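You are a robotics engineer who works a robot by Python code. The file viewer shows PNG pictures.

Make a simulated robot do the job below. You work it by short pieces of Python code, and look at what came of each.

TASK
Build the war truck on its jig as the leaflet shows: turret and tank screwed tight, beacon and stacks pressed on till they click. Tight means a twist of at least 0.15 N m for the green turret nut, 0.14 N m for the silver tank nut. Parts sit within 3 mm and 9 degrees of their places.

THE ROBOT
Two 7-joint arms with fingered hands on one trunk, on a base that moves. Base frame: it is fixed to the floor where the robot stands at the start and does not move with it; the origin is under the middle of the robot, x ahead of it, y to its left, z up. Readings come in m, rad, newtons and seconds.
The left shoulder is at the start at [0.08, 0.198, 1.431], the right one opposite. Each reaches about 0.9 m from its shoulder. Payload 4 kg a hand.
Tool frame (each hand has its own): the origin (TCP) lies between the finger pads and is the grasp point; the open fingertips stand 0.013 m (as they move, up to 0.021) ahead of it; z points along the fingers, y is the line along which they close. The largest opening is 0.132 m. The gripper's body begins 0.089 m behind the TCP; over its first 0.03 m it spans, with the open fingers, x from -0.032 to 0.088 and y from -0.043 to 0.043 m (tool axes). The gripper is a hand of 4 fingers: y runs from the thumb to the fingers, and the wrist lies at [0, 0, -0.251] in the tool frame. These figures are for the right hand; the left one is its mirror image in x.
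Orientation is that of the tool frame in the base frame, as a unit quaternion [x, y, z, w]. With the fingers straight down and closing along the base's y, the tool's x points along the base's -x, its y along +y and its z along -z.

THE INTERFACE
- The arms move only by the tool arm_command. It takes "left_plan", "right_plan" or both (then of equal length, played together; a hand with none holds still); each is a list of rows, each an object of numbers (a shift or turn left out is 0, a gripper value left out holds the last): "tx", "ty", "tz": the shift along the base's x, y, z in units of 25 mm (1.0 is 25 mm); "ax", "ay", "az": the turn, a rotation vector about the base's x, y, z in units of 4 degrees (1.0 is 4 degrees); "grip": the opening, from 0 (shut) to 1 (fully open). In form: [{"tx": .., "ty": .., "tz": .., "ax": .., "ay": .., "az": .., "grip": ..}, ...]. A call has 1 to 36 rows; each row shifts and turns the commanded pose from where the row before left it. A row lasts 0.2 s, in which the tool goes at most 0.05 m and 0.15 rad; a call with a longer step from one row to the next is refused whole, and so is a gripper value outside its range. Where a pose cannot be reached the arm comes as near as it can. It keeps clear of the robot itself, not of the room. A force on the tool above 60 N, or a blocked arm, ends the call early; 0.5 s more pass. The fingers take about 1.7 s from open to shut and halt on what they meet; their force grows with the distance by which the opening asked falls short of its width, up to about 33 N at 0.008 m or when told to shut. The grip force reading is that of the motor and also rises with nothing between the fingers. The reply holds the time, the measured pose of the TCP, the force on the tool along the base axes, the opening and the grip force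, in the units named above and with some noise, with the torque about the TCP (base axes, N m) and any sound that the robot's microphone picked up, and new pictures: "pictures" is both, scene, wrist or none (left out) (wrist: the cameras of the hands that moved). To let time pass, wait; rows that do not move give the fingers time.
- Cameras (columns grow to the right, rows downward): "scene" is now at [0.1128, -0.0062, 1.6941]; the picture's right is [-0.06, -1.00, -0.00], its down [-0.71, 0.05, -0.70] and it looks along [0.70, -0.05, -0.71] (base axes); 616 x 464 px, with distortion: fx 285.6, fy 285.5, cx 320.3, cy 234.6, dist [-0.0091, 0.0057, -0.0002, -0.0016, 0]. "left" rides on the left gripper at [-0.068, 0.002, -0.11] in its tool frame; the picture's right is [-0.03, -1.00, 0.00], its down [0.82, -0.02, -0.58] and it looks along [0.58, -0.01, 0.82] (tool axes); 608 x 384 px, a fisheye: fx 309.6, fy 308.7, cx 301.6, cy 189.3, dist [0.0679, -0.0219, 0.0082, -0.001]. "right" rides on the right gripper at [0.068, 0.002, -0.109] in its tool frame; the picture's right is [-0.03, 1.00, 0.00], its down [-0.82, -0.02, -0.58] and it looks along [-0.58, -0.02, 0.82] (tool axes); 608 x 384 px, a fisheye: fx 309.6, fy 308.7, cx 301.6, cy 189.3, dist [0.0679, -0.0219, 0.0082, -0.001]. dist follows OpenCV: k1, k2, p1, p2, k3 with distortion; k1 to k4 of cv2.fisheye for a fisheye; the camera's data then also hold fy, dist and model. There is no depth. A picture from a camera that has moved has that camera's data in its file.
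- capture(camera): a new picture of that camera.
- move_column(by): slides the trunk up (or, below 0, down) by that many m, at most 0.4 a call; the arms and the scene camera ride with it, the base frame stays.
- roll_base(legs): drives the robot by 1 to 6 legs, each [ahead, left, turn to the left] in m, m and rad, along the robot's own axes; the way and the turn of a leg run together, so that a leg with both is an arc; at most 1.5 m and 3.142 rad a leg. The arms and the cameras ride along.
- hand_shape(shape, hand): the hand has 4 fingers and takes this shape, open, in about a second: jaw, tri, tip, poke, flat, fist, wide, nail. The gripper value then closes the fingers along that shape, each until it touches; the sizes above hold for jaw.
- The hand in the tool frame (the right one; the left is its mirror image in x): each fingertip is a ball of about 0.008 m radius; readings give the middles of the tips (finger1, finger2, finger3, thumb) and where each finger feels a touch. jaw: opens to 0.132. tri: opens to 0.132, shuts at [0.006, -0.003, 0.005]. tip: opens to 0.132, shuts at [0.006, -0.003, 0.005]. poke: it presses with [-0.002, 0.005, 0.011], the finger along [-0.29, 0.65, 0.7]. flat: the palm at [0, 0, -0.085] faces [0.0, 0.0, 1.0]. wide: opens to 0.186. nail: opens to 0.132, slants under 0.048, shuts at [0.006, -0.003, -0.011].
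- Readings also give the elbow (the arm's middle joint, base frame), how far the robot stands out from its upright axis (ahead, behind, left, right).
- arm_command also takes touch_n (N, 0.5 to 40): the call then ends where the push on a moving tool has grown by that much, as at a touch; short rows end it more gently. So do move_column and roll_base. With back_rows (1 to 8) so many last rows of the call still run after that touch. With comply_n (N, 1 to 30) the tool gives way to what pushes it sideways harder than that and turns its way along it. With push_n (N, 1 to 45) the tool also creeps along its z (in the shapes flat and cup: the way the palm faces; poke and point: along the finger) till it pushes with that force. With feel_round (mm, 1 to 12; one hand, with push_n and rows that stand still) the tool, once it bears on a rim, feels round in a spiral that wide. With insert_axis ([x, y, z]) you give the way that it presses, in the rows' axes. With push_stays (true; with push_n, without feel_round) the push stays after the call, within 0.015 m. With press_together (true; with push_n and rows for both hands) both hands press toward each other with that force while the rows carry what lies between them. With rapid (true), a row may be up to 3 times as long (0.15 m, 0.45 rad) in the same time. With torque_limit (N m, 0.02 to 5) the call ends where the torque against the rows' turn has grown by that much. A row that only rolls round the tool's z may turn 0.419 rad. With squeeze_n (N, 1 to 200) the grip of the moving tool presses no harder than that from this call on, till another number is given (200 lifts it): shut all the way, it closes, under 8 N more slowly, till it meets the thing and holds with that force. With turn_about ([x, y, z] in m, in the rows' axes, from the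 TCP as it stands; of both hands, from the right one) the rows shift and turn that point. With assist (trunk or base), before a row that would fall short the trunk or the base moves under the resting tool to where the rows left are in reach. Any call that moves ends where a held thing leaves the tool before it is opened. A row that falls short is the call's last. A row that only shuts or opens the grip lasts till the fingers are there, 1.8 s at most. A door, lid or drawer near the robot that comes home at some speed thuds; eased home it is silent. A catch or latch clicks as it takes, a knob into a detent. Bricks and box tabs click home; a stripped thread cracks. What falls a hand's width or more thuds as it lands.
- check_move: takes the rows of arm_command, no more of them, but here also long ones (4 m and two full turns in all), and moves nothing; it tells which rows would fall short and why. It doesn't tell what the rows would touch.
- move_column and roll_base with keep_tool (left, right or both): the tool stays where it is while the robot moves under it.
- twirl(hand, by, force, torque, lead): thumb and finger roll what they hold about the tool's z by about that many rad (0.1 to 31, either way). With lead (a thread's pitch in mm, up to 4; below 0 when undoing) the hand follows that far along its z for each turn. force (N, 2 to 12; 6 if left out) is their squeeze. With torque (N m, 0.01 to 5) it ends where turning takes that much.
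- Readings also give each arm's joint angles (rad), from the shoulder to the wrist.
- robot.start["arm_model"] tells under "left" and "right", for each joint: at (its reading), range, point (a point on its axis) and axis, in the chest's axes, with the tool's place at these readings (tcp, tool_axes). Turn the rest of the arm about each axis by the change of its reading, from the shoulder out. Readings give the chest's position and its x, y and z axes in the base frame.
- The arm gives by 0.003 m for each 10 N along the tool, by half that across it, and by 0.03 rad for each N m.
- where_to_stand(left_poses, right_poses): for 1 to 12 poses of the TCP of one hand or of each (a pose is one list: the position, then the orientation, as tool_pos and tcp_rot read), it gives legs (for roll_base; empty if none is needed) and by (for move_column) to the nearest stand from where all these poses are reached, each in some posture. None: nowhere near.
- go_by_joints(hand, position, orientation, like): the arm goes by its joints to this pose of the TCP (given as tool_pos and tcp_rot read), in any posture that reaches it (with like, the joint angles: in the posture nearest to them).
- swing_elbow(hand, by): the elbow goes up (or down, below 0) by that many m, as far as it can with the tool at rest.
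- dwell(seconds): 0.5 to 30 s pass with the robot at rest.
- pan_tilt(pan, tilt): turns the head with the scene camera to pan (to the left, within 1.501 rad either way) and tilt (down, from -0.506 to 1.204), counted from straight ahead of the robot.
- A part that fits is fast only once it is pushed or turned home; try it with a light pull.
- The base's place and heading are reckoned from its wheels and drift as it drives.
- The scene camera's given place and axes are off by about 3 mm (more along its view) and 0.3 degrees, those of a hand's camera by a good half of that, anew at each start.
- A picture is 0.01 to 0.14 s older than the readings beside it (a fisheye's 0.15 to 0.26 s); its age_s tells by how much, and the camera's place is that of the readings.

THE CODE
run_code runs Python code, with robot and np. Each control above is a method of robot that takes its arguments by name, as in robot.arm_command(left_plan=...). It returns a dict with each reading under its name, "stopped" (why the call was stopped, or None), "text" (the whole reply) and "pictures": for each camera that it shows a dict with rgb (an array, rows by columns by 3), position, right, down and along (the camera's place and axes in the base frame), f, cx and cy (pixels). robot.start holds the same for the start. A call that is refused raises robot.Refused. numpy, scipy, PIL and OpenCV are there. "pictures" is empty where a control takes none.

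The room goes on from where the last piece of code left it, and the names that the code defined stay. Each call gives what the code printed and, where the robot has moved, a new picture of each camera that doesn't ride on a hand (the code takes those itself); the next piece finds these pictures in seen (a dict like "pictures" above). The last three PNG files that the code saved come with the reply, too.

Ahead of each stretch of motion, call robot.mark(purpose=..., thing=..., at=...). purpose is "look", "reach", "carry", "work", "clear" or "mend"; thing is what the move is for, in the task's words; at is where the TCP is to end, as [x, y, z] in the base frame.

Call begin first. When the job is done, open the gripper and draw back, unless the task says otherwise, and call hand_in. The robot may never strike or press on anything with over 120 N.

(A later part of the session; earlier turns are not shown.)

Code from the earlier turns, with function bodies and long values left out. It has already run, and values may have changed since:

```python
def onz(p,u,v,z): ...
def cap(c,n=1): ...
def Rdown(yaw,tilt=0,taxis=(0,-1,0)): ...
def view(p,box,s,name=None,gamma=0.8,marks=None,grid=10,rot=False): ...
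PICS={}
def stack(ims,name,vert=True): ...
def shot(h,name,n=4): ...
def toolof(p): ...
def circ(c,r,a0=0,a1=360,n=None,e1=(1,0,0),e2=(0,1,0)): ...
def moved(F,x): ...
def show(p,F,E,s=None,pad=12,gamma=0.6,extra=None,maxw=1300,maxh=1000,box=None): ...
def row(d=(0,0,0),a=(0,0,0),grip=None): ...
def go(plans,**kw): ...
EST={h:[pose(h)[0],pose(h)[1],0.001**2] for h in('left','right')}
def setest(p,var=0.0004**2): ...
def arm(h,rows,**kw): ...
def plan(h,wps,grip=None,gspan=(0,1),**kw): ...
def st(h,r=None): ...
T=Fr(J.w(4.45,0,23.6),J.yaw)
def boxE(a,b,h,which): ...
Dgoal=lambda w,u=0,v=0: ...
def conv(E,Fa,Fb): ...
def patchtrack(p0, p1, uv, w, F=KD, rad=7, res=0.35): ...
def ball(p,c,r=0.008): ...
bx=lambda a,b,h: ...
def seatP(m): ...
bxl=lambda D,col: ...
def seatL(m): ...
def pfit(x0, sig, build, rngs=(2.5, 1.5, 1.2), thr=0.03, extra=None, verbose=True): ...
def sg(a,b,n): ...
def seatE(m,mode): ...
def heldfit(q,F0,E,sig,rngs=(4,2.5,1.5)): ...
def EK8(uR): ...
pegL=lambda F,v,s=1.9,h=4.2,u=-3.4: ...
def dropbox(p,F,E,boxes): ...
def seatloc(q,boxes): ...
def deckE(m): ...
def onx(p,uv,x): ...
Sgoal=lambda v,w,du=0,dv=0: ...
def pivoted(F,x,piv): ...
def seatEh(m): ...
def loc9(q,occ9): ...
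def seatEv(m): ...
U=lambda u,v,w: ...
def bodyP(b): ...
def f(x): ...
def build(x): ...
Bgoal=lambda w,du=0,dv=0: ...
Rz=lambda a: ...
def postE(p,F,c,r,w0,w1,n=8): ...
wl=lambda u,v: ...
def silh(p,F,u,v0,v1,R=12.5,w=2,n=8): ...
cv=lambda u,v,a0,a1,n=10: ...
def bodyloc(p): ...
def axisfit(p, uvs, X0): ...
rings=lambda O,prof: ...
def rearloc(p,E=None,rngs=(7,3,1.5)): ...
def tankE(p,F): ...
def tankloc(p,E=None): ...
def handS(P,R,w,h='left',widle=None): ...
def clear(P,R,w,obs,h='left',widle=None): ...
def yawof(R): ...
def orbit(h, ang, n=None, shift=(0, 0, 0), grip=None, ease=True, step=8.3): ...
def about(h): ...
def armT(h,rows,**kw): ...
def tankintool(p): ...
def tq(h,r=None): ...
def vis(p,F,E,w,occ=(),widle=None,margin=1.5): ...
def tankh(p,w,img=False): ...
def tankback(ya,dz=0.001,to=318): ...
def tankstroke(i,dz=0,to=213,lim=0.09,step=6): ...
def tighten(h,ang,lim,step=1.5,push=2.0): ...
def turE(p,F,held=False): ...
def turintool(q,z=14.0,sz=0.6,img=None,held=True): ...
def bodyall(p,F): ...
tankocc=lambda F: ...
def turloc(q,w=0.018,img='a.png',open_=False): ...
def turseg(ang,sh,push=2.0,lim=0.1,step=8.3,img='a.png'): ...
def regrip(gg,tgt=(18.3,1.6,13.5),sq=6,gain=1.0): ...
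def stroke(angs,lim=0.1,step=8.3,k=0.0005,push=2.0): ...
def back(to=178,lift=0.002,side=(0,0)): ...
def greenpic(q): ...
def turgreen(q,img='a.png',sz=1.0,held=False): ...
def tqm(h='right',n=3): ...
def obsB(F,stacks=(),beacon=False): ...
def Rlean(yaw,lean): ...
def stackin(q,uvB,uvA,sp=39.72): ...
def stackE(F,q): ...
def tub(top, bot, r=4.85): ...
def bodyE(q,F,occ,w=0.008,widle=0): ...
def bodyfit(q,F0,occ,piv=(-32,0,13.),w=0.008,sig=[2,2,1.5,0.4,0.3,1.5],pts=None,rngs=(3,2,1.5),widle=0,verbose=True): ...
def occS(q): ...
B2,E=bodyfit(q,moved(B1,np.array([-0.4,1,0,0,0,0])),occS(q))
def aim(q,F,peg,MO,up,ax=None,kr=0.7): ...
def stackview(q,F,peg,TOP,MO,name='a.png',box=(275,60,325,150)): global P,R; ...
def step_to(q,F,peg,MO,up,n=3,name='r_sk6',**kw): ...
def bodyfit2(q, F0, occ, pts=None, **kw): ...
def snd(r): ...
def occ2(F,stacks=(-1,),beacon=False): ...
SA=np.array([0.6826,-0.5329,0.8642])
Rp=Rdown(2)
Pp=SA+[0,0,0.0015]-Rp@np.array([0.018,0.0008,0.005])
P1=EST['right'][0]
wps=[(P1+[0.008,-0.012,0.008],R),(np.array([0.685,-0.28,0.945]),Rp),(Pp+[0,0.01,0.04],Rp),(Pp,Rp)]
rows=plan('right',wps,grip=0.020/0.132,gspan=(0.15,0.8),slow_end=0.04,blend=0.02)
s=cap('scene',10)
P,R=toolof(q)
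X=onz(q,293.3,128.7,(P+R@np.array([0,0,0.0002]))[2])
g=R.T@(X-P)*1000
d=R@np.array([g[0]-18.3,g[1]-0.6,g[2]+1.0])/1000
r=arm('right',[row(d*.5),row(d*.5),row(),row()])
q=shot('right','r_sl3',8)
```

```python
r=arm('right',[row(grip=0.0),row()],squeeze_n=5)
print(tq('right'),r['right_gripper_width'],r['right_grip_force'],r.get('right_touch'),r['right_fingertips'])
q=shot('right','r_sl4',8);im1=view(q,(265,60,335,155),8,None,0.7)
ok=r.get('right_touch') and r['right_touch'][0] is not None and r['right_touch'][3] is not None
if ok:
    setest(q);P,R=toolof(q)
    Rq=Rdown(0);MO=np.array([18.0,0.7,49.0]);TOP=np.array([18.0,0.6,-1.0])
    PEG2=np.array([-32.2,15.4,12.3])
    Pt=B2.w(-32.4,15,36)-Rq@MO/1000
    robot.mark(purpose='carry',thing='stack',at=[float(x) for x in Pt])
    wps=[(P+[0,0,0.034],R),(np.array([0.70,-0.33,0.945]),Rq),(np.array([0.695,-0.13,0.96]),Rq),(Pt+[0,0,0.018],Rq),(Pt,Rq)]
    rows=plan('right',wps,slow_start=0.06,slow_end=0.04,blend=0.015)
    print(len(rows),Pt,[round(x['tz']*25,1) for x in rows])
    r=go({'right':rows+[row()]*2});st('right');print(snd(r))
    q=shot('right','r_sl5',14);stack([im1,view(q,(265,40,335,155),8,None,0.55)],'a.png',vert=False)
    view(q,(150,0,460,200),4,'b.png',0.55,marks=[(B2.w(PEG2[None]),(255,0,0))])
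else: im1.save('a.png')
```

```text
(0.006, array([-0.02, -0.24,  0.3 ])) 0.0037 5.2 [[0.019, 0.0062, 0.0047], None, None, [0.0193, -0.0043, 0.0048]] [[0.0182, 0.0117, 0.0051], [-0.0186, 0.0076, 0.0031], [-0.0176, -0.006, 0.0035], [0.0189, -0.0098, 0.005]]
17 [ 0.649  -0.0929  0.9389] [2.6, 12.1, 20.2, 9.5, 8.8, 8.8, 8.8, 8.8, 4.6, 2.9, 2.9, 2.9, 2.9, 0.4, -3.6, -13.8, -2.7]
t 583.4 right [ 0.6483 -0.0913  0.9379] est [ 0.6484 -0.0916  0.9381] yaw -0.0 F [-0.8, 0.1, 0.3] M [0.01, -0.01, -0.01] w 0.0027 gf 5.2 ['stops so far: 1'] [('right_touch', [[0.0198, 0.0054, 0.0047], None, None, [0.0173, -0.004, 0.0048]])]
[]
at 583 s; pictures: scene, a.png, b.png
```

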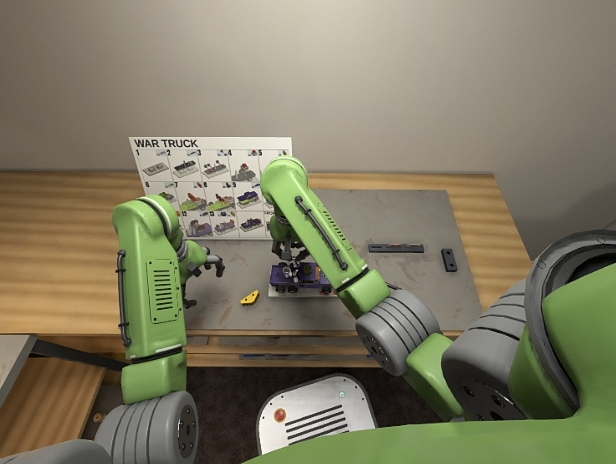

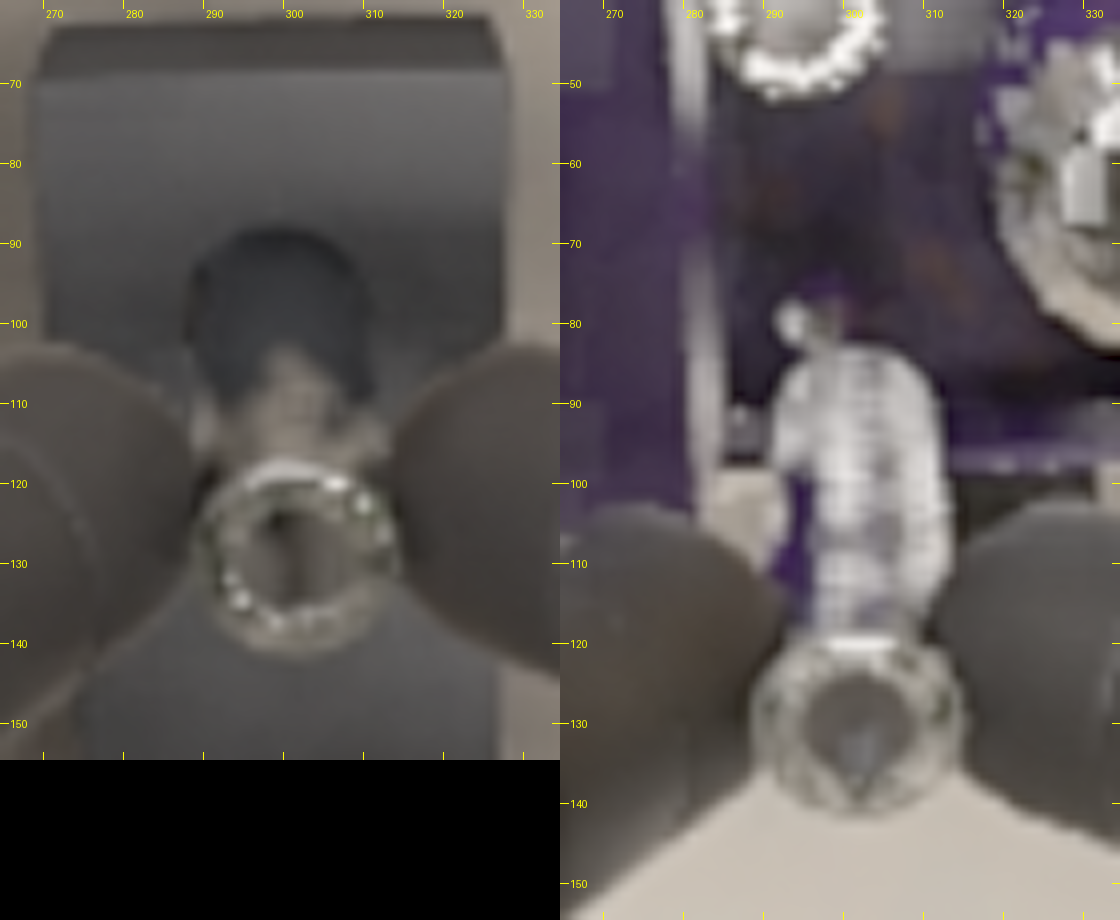

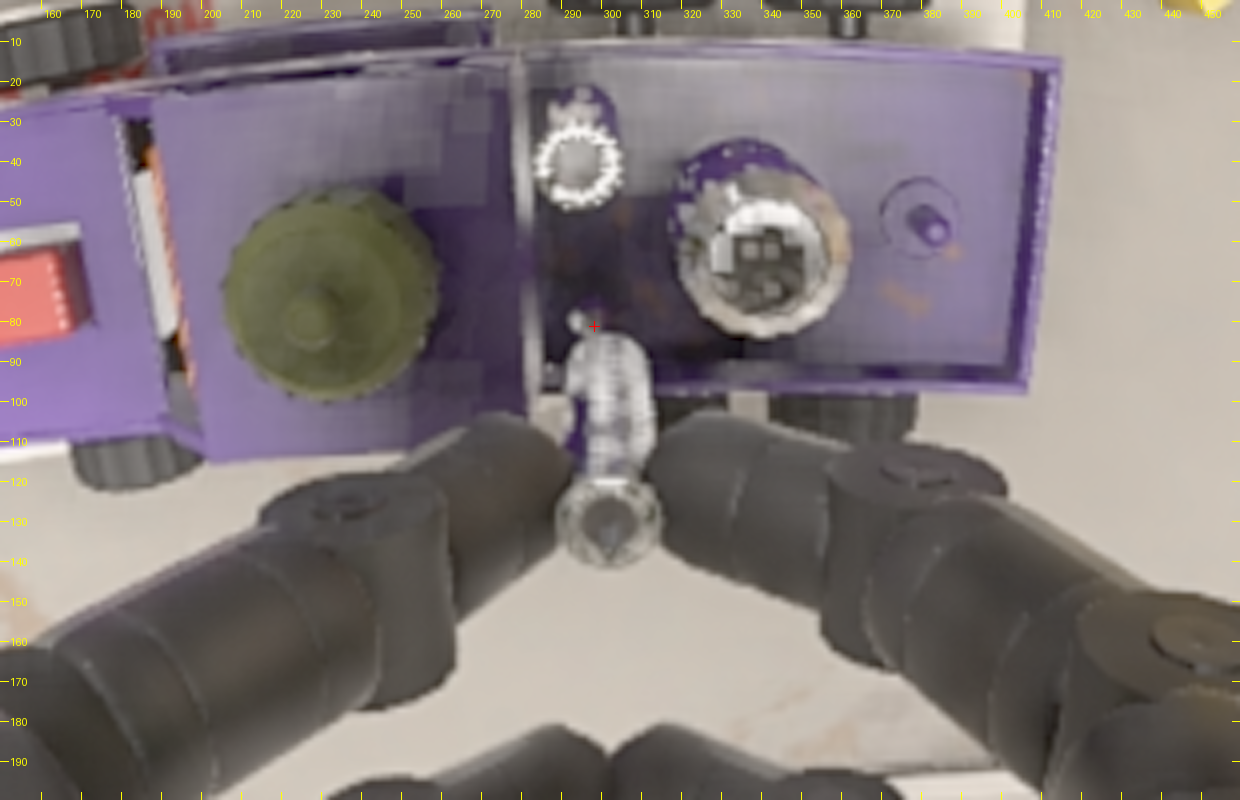

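```python
def bodyE(q,F,occ,w=0.008,widle=0):
    c=F.l(q['position']);E=[bodyall(q,F)]
    for s in(1,-1):
        if s*c[1]>45: E+=[sg((-27,s*25.87,0),(-96,s*25.87,0),30),sg((-27,s*25.87,13.05),(-96,s*25.87,13.05),30),sg((36,s*25.87,19),(76,s*25.87,19),16)]
    return vis(q,F,np.vstack(E),w,occ,widle=widle)
def occS(q,stacks=(-1,)):
    P,R=toolof(q);return occ2(B2,stacks)+[(P+R@np.array([0.018,0.002,z/1000]),6.5) for z in range(0,52,4)]
q=PICS['r_sl5'];P,R=toolof(q)
B3,E=bodyfit2(q,moved(B2,np.array([0.8,0,0,0,0,0])),occS(q))
show(q,B3,E,box=(150,0,450,150),s=4,extra=[(B3.w(circ(PEG2,2.35,n=12)[:,:3]),(255,0,0)),(B3.w(circ((-32.2,-14.6,53),4.85,n=12)[:,:3]),(255,0,0)),(B3.w(circ((-81.85,0,16.3),2.35,n=12)[:,:3]),(255,0,0)),(B3.w(circ((-0.35,0.5,55.2),2.6,n=12)[:,:3]),(255,0,0))]).save('b.png')
zt=lambda z:(P+R@np.array([0.018,0,z/1000]))[2]
TOP=R.T@(onz(q,302,130,zt(-1))-P)*1000;MO=R.T@(onz(q,301.7,91.7,zt(49))-P)*1000;print(TOP,MO)
stackview(q,B3,PEG2,TOP,MO)
```

```text
box (150, 0, 450, 150) s 4.0
[17.7771  2.232  -0.9971] [17.147   1.9822 49.0037]
at 583 s; pictures: b.png, a.png
```

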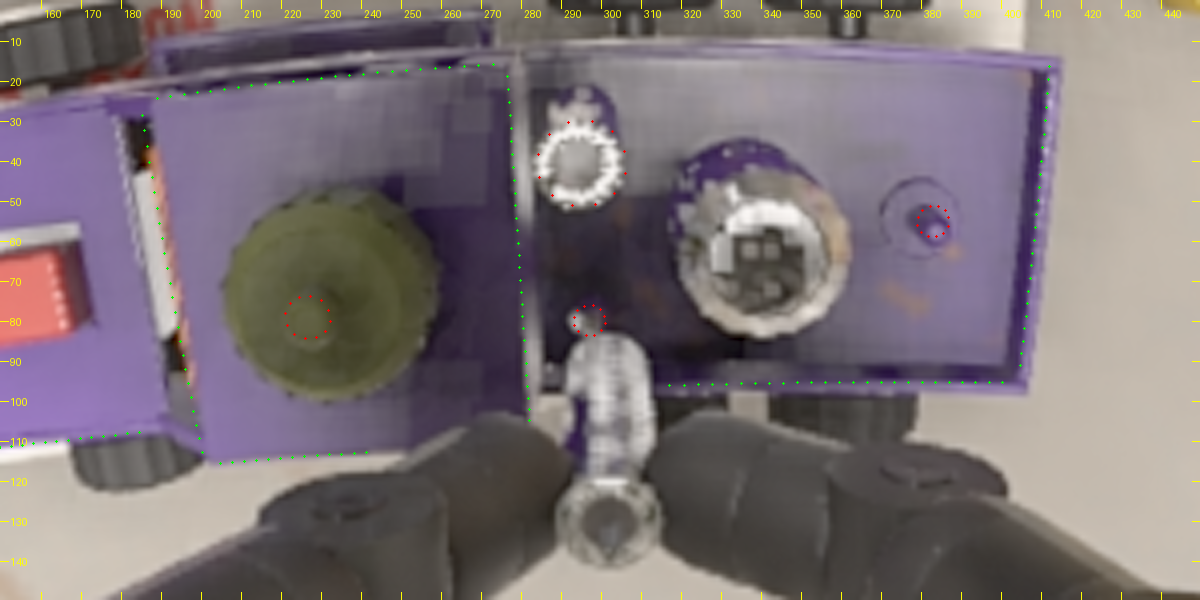

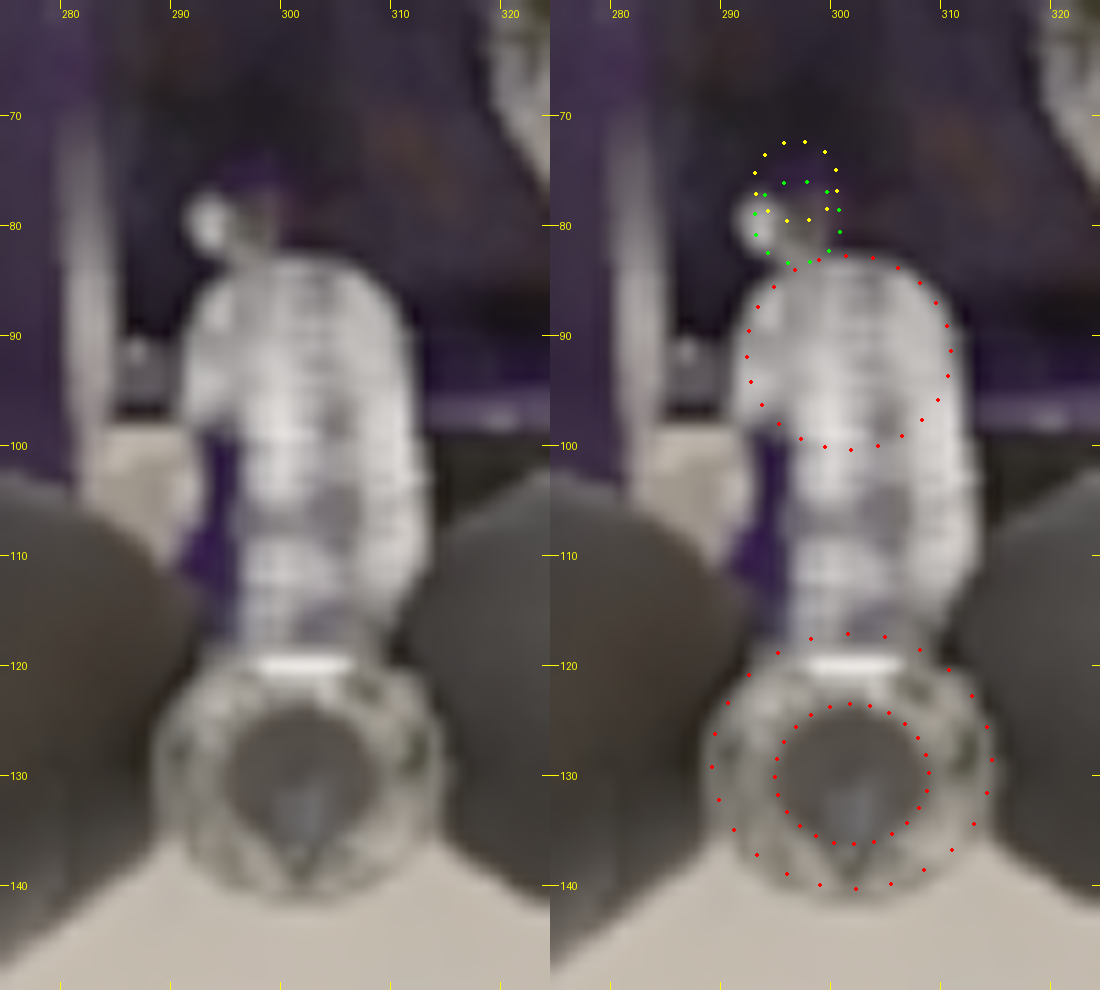

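```python
def purppic(q):
    a=q['rgb'].astype(float);g=(a[...,2]-a[...,1])/(a.sum(2)/3+25)
    q2={k:v for k,v in q.items() if k not in('log','sq')};q2['rgb']=np.repeat((40+200/(1+np.exp(-(g-0.04)/0.06)))[...,None],3,2)
    return q2
view(purppic(q),(150,0,450,150),4,'a.png',1.0)
```

```text
at 583 s; pictures: a.png
```

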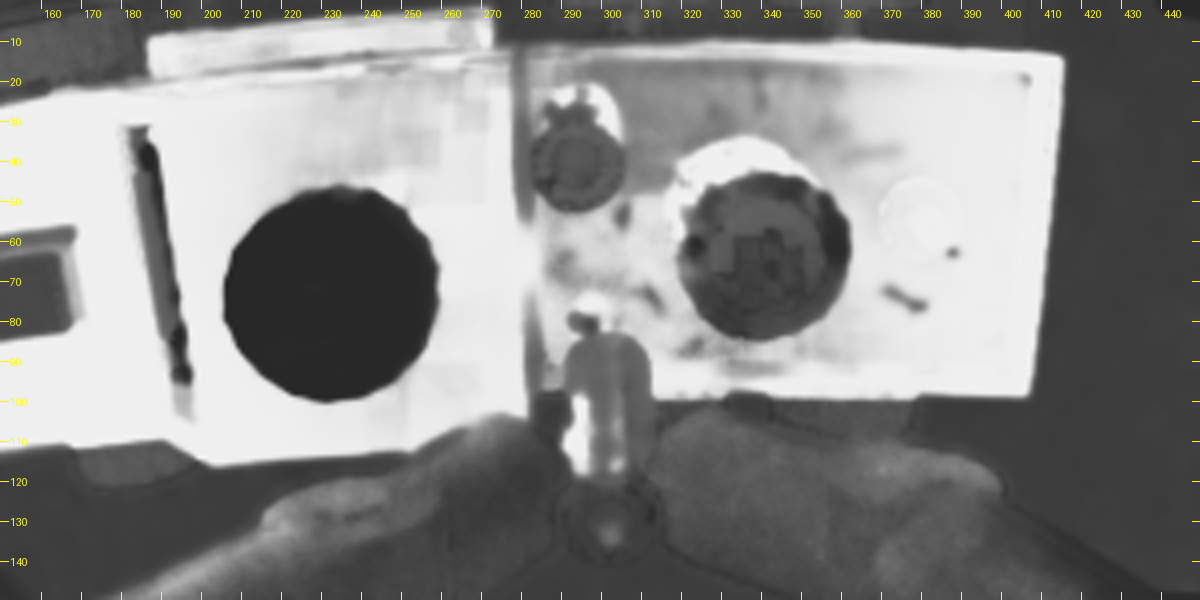

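```python
def silE(q,F,occ,w=0.008,widle=0,beacon=False):
    c=F.l(q['position']);E=[];e=0.3
    for s in(1,-1):
        near=s*c[1]>26;V=s*(25.87+e)
        E+=[sg((-76,V,0 if near else 13.05),(-97,V,0 if near else 13.05),12),sg((-27,V,0 if near else 13.05),(-76,V,0 if near else 13.05),18),sg((36,V,0 if near else 19),(76,V,0 if near else 19),18)]
        if s*c[1]<-5: E+=[sg((-22,s*(24.8+e),37.2),(20,s*(24.8+e),37.2),18)]
    E+=[sg((-98.6-e,-24,13.05 if c[0]>-98 else 0),(-98.6-e,24,13.05 if c[0]>-98 else 0),24)]
    if c[0]<77: E+=[sg((77.1+e,-24,19),(77.1+e,24,19),24)]
    return vis(q,F,np.vstack(E),w,occ,widle=widle)
def turS(q,F,occ,w,widle):
    d=F.l(q['position'])[:2];an=np.degrees(np.arctan2(d[1],d[0]))
    E=np.vstack([circ((-0.35,0.5,37.2),12.5,an-75,an+75,n=20),circ((-0.35,0.5,47.2),12.5,an+105,an+255,n=20)])
    return vis(q,F,E,w,occ,widle=widle)
def silfit(q,F0,occ,piv=(-32,0,13.),w=0.008,widle=0,sig=[2,2,1.5,0.3,0.2,1.0],rngs=(7,3,1.5),img=None,box=(150,0,450,170),extra=None,tur=True,verbose=False):
    q2=purppic(q);piv=np.array(piv,float);E=silE(q,F0,occ,w,widle)
    if tur: E=np.vstack([E,turS(q,F0,[o for o in occ if o[1]!=13],w,widle)])
    x=pfit(np.zeros(6),sig,lambda x:[(q2,pivoted(F0,x,piv),E)],rngs=rngs,thr=0.05,verbose=verbose);F=pivoted(F0,x,piv)
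    if img: show(q,F,E,box=box,s=4,extra=extra(F) if extra else None).save(img)
    return F
ex2=lambda F:[(F.w(circ(PEG2,2.35,n=12)[:,:3]),(255,0,0)),(F.w(circ((-32.2,-14.6,53),4.85,n=12)[:,:3]),(255,0,0)),(F.w(circ((-81.85,0,16.3),2.35,n=12)[:,:3]),(255,0,0)),(F.w(circ((-0.35,0.5,55.2),2.6,n=12)[:,:3]),(255,0,0))]
B3=silfit(q,B3,occS(q),img='b.png',extra=ex2,verbose=True)
print('peg',B3.l(onz(q,296.8,80.3,B3.w(*PEG2)[2])),'stack1 top',B3.l(onz(q,293.6,40.7,B3.w(-32,-15,53.5)[2])),'spare',B3.l(onz(q,383.3,56.8,B3.w(-82,0,16.3)[2])),'tpeg',B3.l(onz(q,226.6,80.2,B3.w(0,0,55.2)[2])),np.degrees(B3.R[2,:2]),B3.yaw-T.yaw)
```

```text
x [-1.11  1.21  1.24  0.82  0.49 -0.6 ] 
sd [0.06 0.06 0.13 0.15 0.09 0.06] ['186/186 med 0.32']
box (150, 0, 450, 170) s 4.0
peg [-31.0769  14.0878  12.2855] stack1 top [-30.6028 -15.437   53.4806] spare [-80.5847  -0.9718  16.2809] tpeg [ 0.26    0.5224 55.1957] [0.8176 0.0656] -2.38757927634542
at 583 s; pictures: b.png
```

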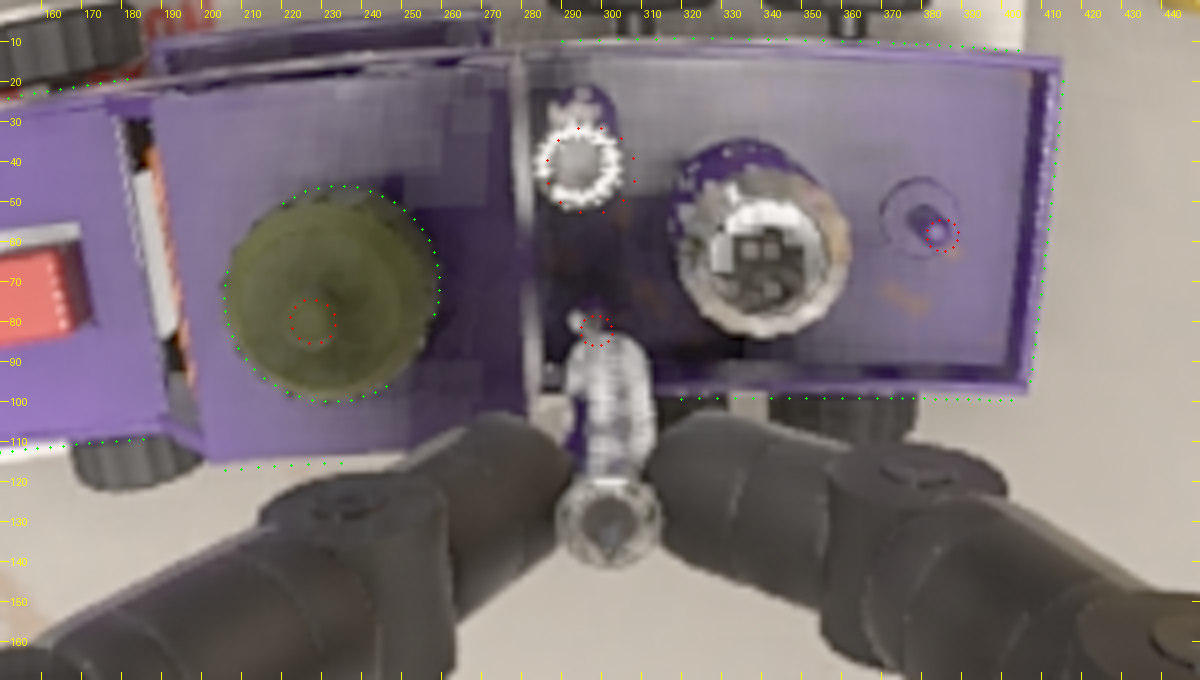

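```python
PEG2=np.array([-31.1,14.1,12.3]);MO=R.T@(onz(q,301.7,92.1,zt(49))-P)*1000
def report(q,F,peg,MO):
    P,R=toolof(q);m=F.l(P+R@MO/1000);C=F.l(q['position']);t=(peg[2]-C[2])/(m[2]-C[2]);hit=C+(m-C)*t
    print('mouth-peg',(m-peg).round(2),'ray miss',(hit-peg).round(2))
setest(q);Pn,Rn,dr=aim(q,B3,PEG2,MO,5.5);print((Pn-P)*1000)
robot.mark(purpose='carry',thing='stack',at=[float(x) for x in Pn])
rows=plan('right',[(Pn+[0,0,0.008],Rn),(Pn,Rn)],v=0.008,slow_end=0.008,blend=0.003)
r=go({'right':rows+[row()]*2});print(tq('right'),r['right_grip_force'],snd(r))
q=shot('right','r_sl6',12);B4=silfit(q,B3,occS(q),img='b.png',extra=ex2,verbose=True);report(q,B4,PEG2,MO);stackview(q,B4,PEG2,TOP,MO)
```

```text
[ -1.9274  -2.8255 -17.1769]
(-0.025, array([ 0.46,  0.27, -0.51])) 4.7 []
x [-1.63  1.16  0.19  0.56  0.22  0.15] 
sd [0.06 0.06 0.11 0.16 0.08 0.06] ['167/167 med 0.27']
box (150, 0, 450, 170) s 4.0
mouth-peg [ 1.4  -1.34  4.51] ray miss [1.4  0.04 0.  ]
at 585 s; pictures: scene, b.png, a.png
```

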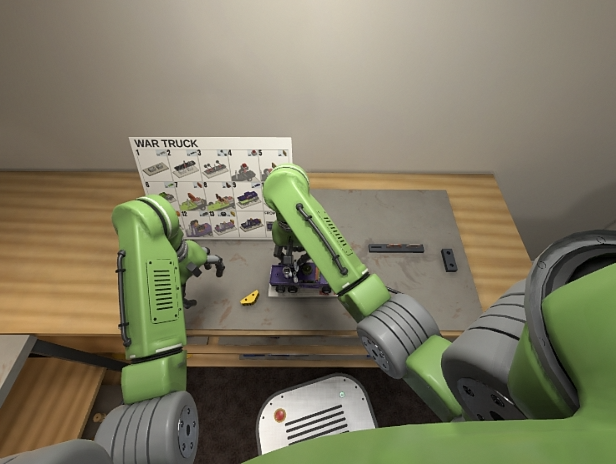

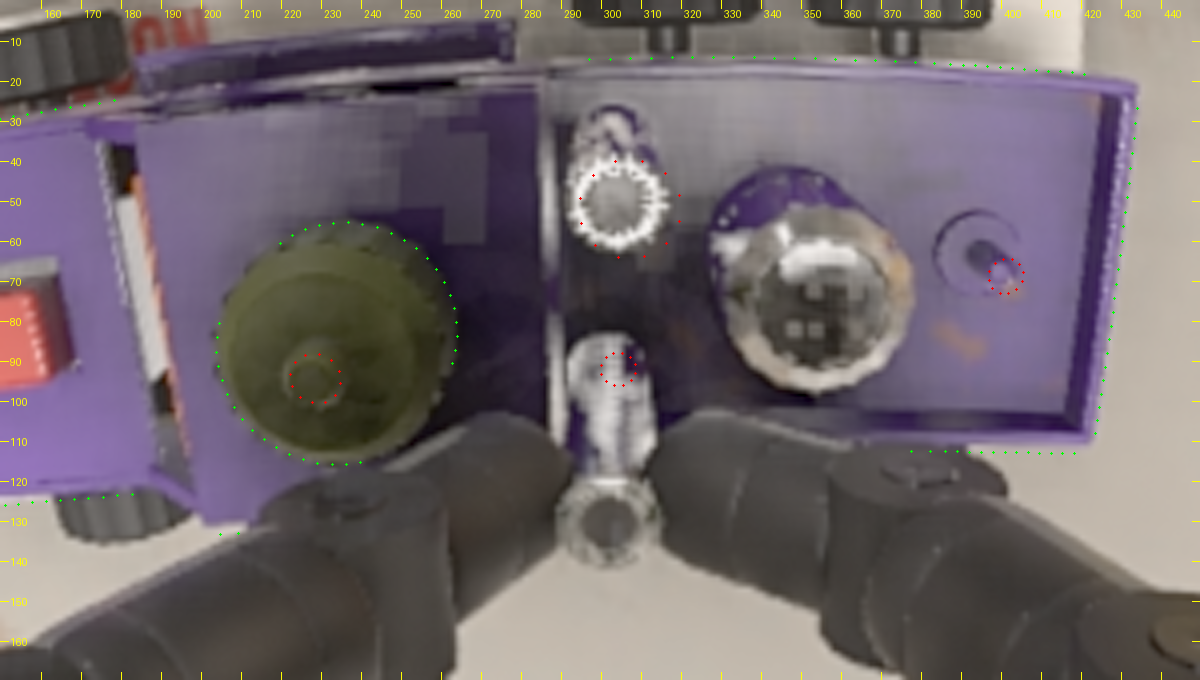

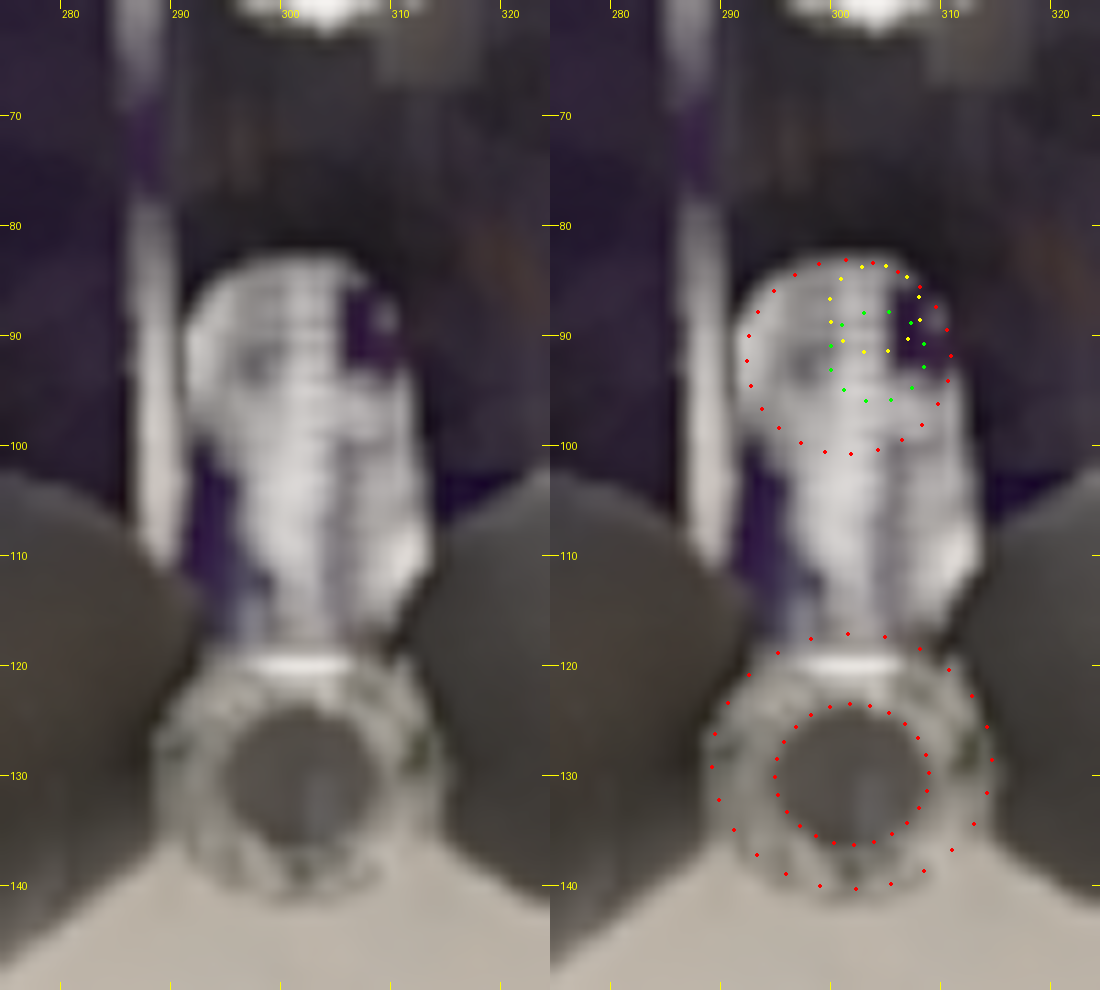

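```python
def step_to(q,F,peg,MO,up,n=3,name='r_sl7',occ=None,**kw):
    P,R=toolof(q);Pn,Rn,dr=aim(q,F,peg,MO,up);d=Pn-P;print('move',(d*1000).round(2))
    r=arm('right',[row(d/n)]*n+[row()]*2,**kw);print(tq('right'),r['right_grip_force'],r['stopped'],snd(r))
    q=shot('right',name,12);F2=silfit(q,F,(occ or occS)(q),img='b.png',extra=ex2);report(q,F2,peg,MO);return q,F2
q,B4=step_to(q,B4,PEG2,MO,2.3);stackview(q,B4,PEG2,TOP,MO)
```

```text
move [ 0.66  1.38 -2.21]
(0.012, array([-0.11,  0.13,  0.03])) 4.9 None []
box (150, 0, 450, 170) s 4.0
mouth-peg [ 0.05 -0.76  2.72] ray miss [0.05 0.06 0.  ]
at 586 s; pictures: scene, b.png, a.png
```

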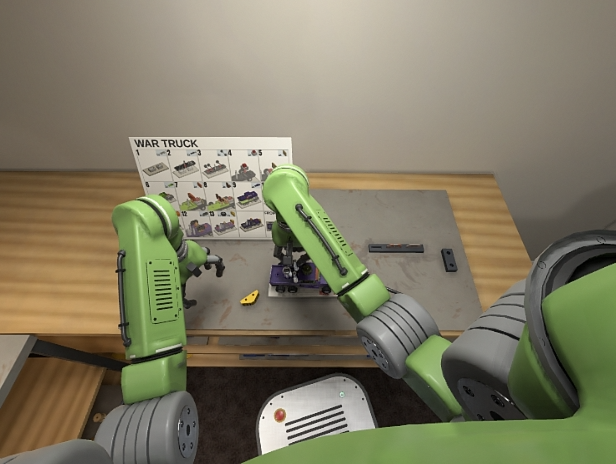

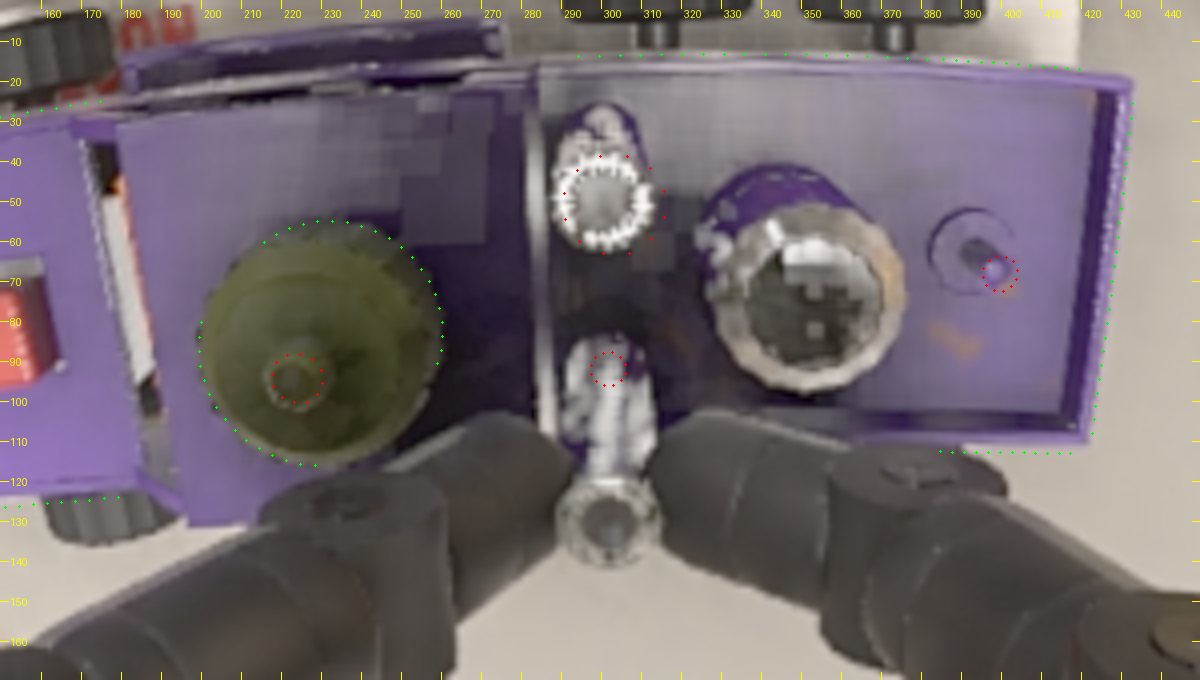

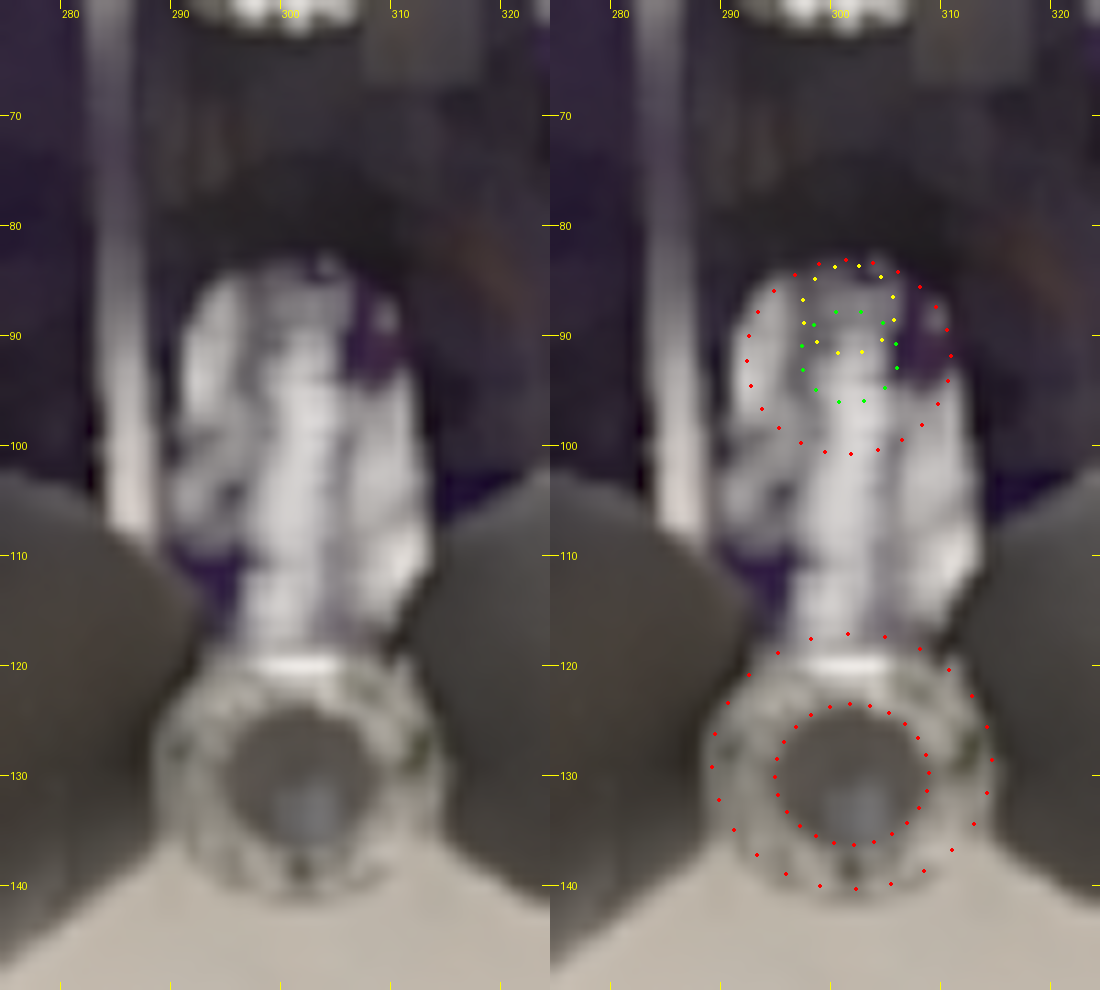

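```python
robot.mark(purpose='work',thing='stack',at=[float(x) for x in toolof(q)[0]+[0.0013,0,-0.012]])
z0=toolof(q)[0]
r=arm('right',[row([0.00032,0,-0.001])]*4+[row([0,0,-0.001])]*5+[row()]*2,touch_n=2.0)
print(r['stopped'],tq('right'),r['right_grip_force'],r.get('right_touch'),snd(r))
q=shot('right','r_sl8',12);B4=silfit(q,B4,occS(q),img='b.png',extra=ex2);report(q,B4,PEG2,MO);stackview(q,B4,PEG2,TOP,MO);print(toolof(q)[0]-z0)
```

```text
None (-0.021, array([-0.27, -0.03, -0.13])) 4.8 [[0.0186, 0.006, 0.0043], None, None, [0.0177, -0.004, 0.0046]] []
box (150, 0, 450, 170) s 4.0
mouth-peg [-0.4   0.98 -5.89] ray miss [-0.43 -0.79  0.  ]
[ 0.0023 -0.0004 -0.0093]
at 588 s; pictures: scene, b.png, a.png
```

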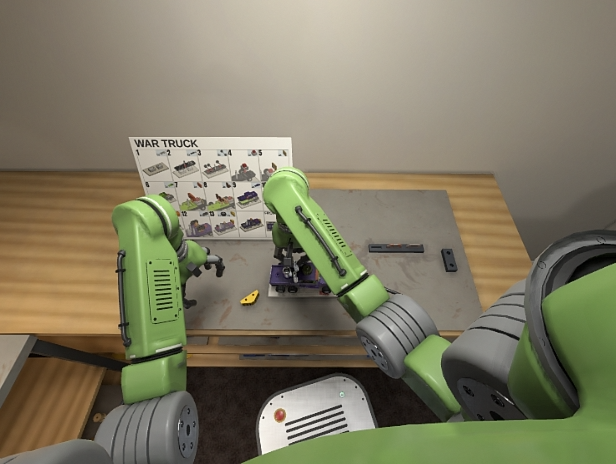

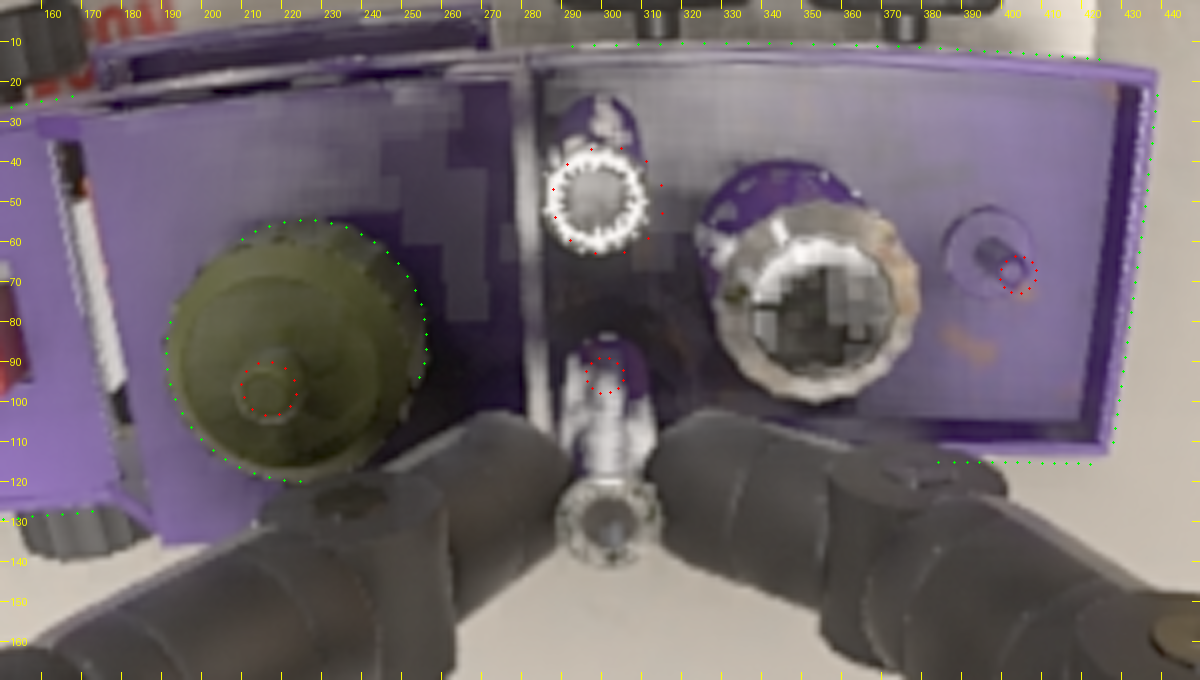

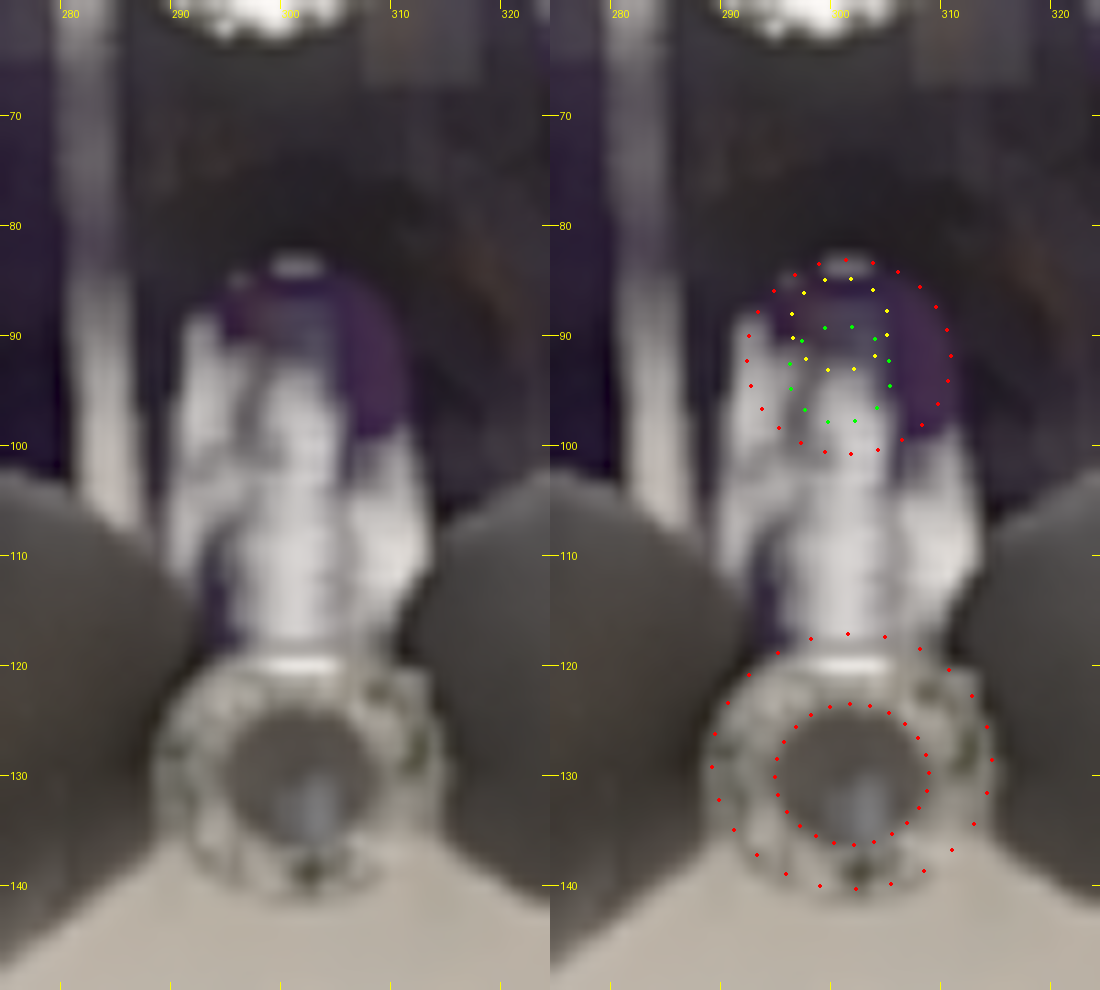

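```python
z0=toolof(q)[0]
r=arm('right',[row([-0.0001,-0.00005,-0.0007])]*3+[row([0,0,-0.0006])]*7+[row()]*2,touch_n=4.5)
print(r['stopped'],tq('right'),r['right_grip_force'],r.get('right_touch'),snd(r),r['right_fingertips'])
q=shot('right','r_sl9',12);B4=silfit(q,B4,occS(q),img='b.png',extra=ex2);report(q,B4,PEG2,MO);stackview(q,B4,PEG2,TOP,MO);print(toolof(q)[0]-z0)
```

```text
None (0.017, array([ 0.43, -0.76,  2.1 ])) 5.1 [[0.0192, 0.0063, 0.0048], None, None, [0.0183, -0.0059, 0.0075]] [] [[0.0182, 0.0117, 0.0051], [-0.0186, 0.0076, 0.0031], [-0.0176, -0.006, 0.0035], [0.0189, -0.0098, 0.005]]
box (150, 0, 450, 170) s 4.0
mouth-peg [  0.31   0.24 -11.09] ray miss [ 0.25 -3.04  0.  ]
[-0.0011 -0.0007 -0.0054]
at 591 s; pictures: scene, b.png, a.png
```

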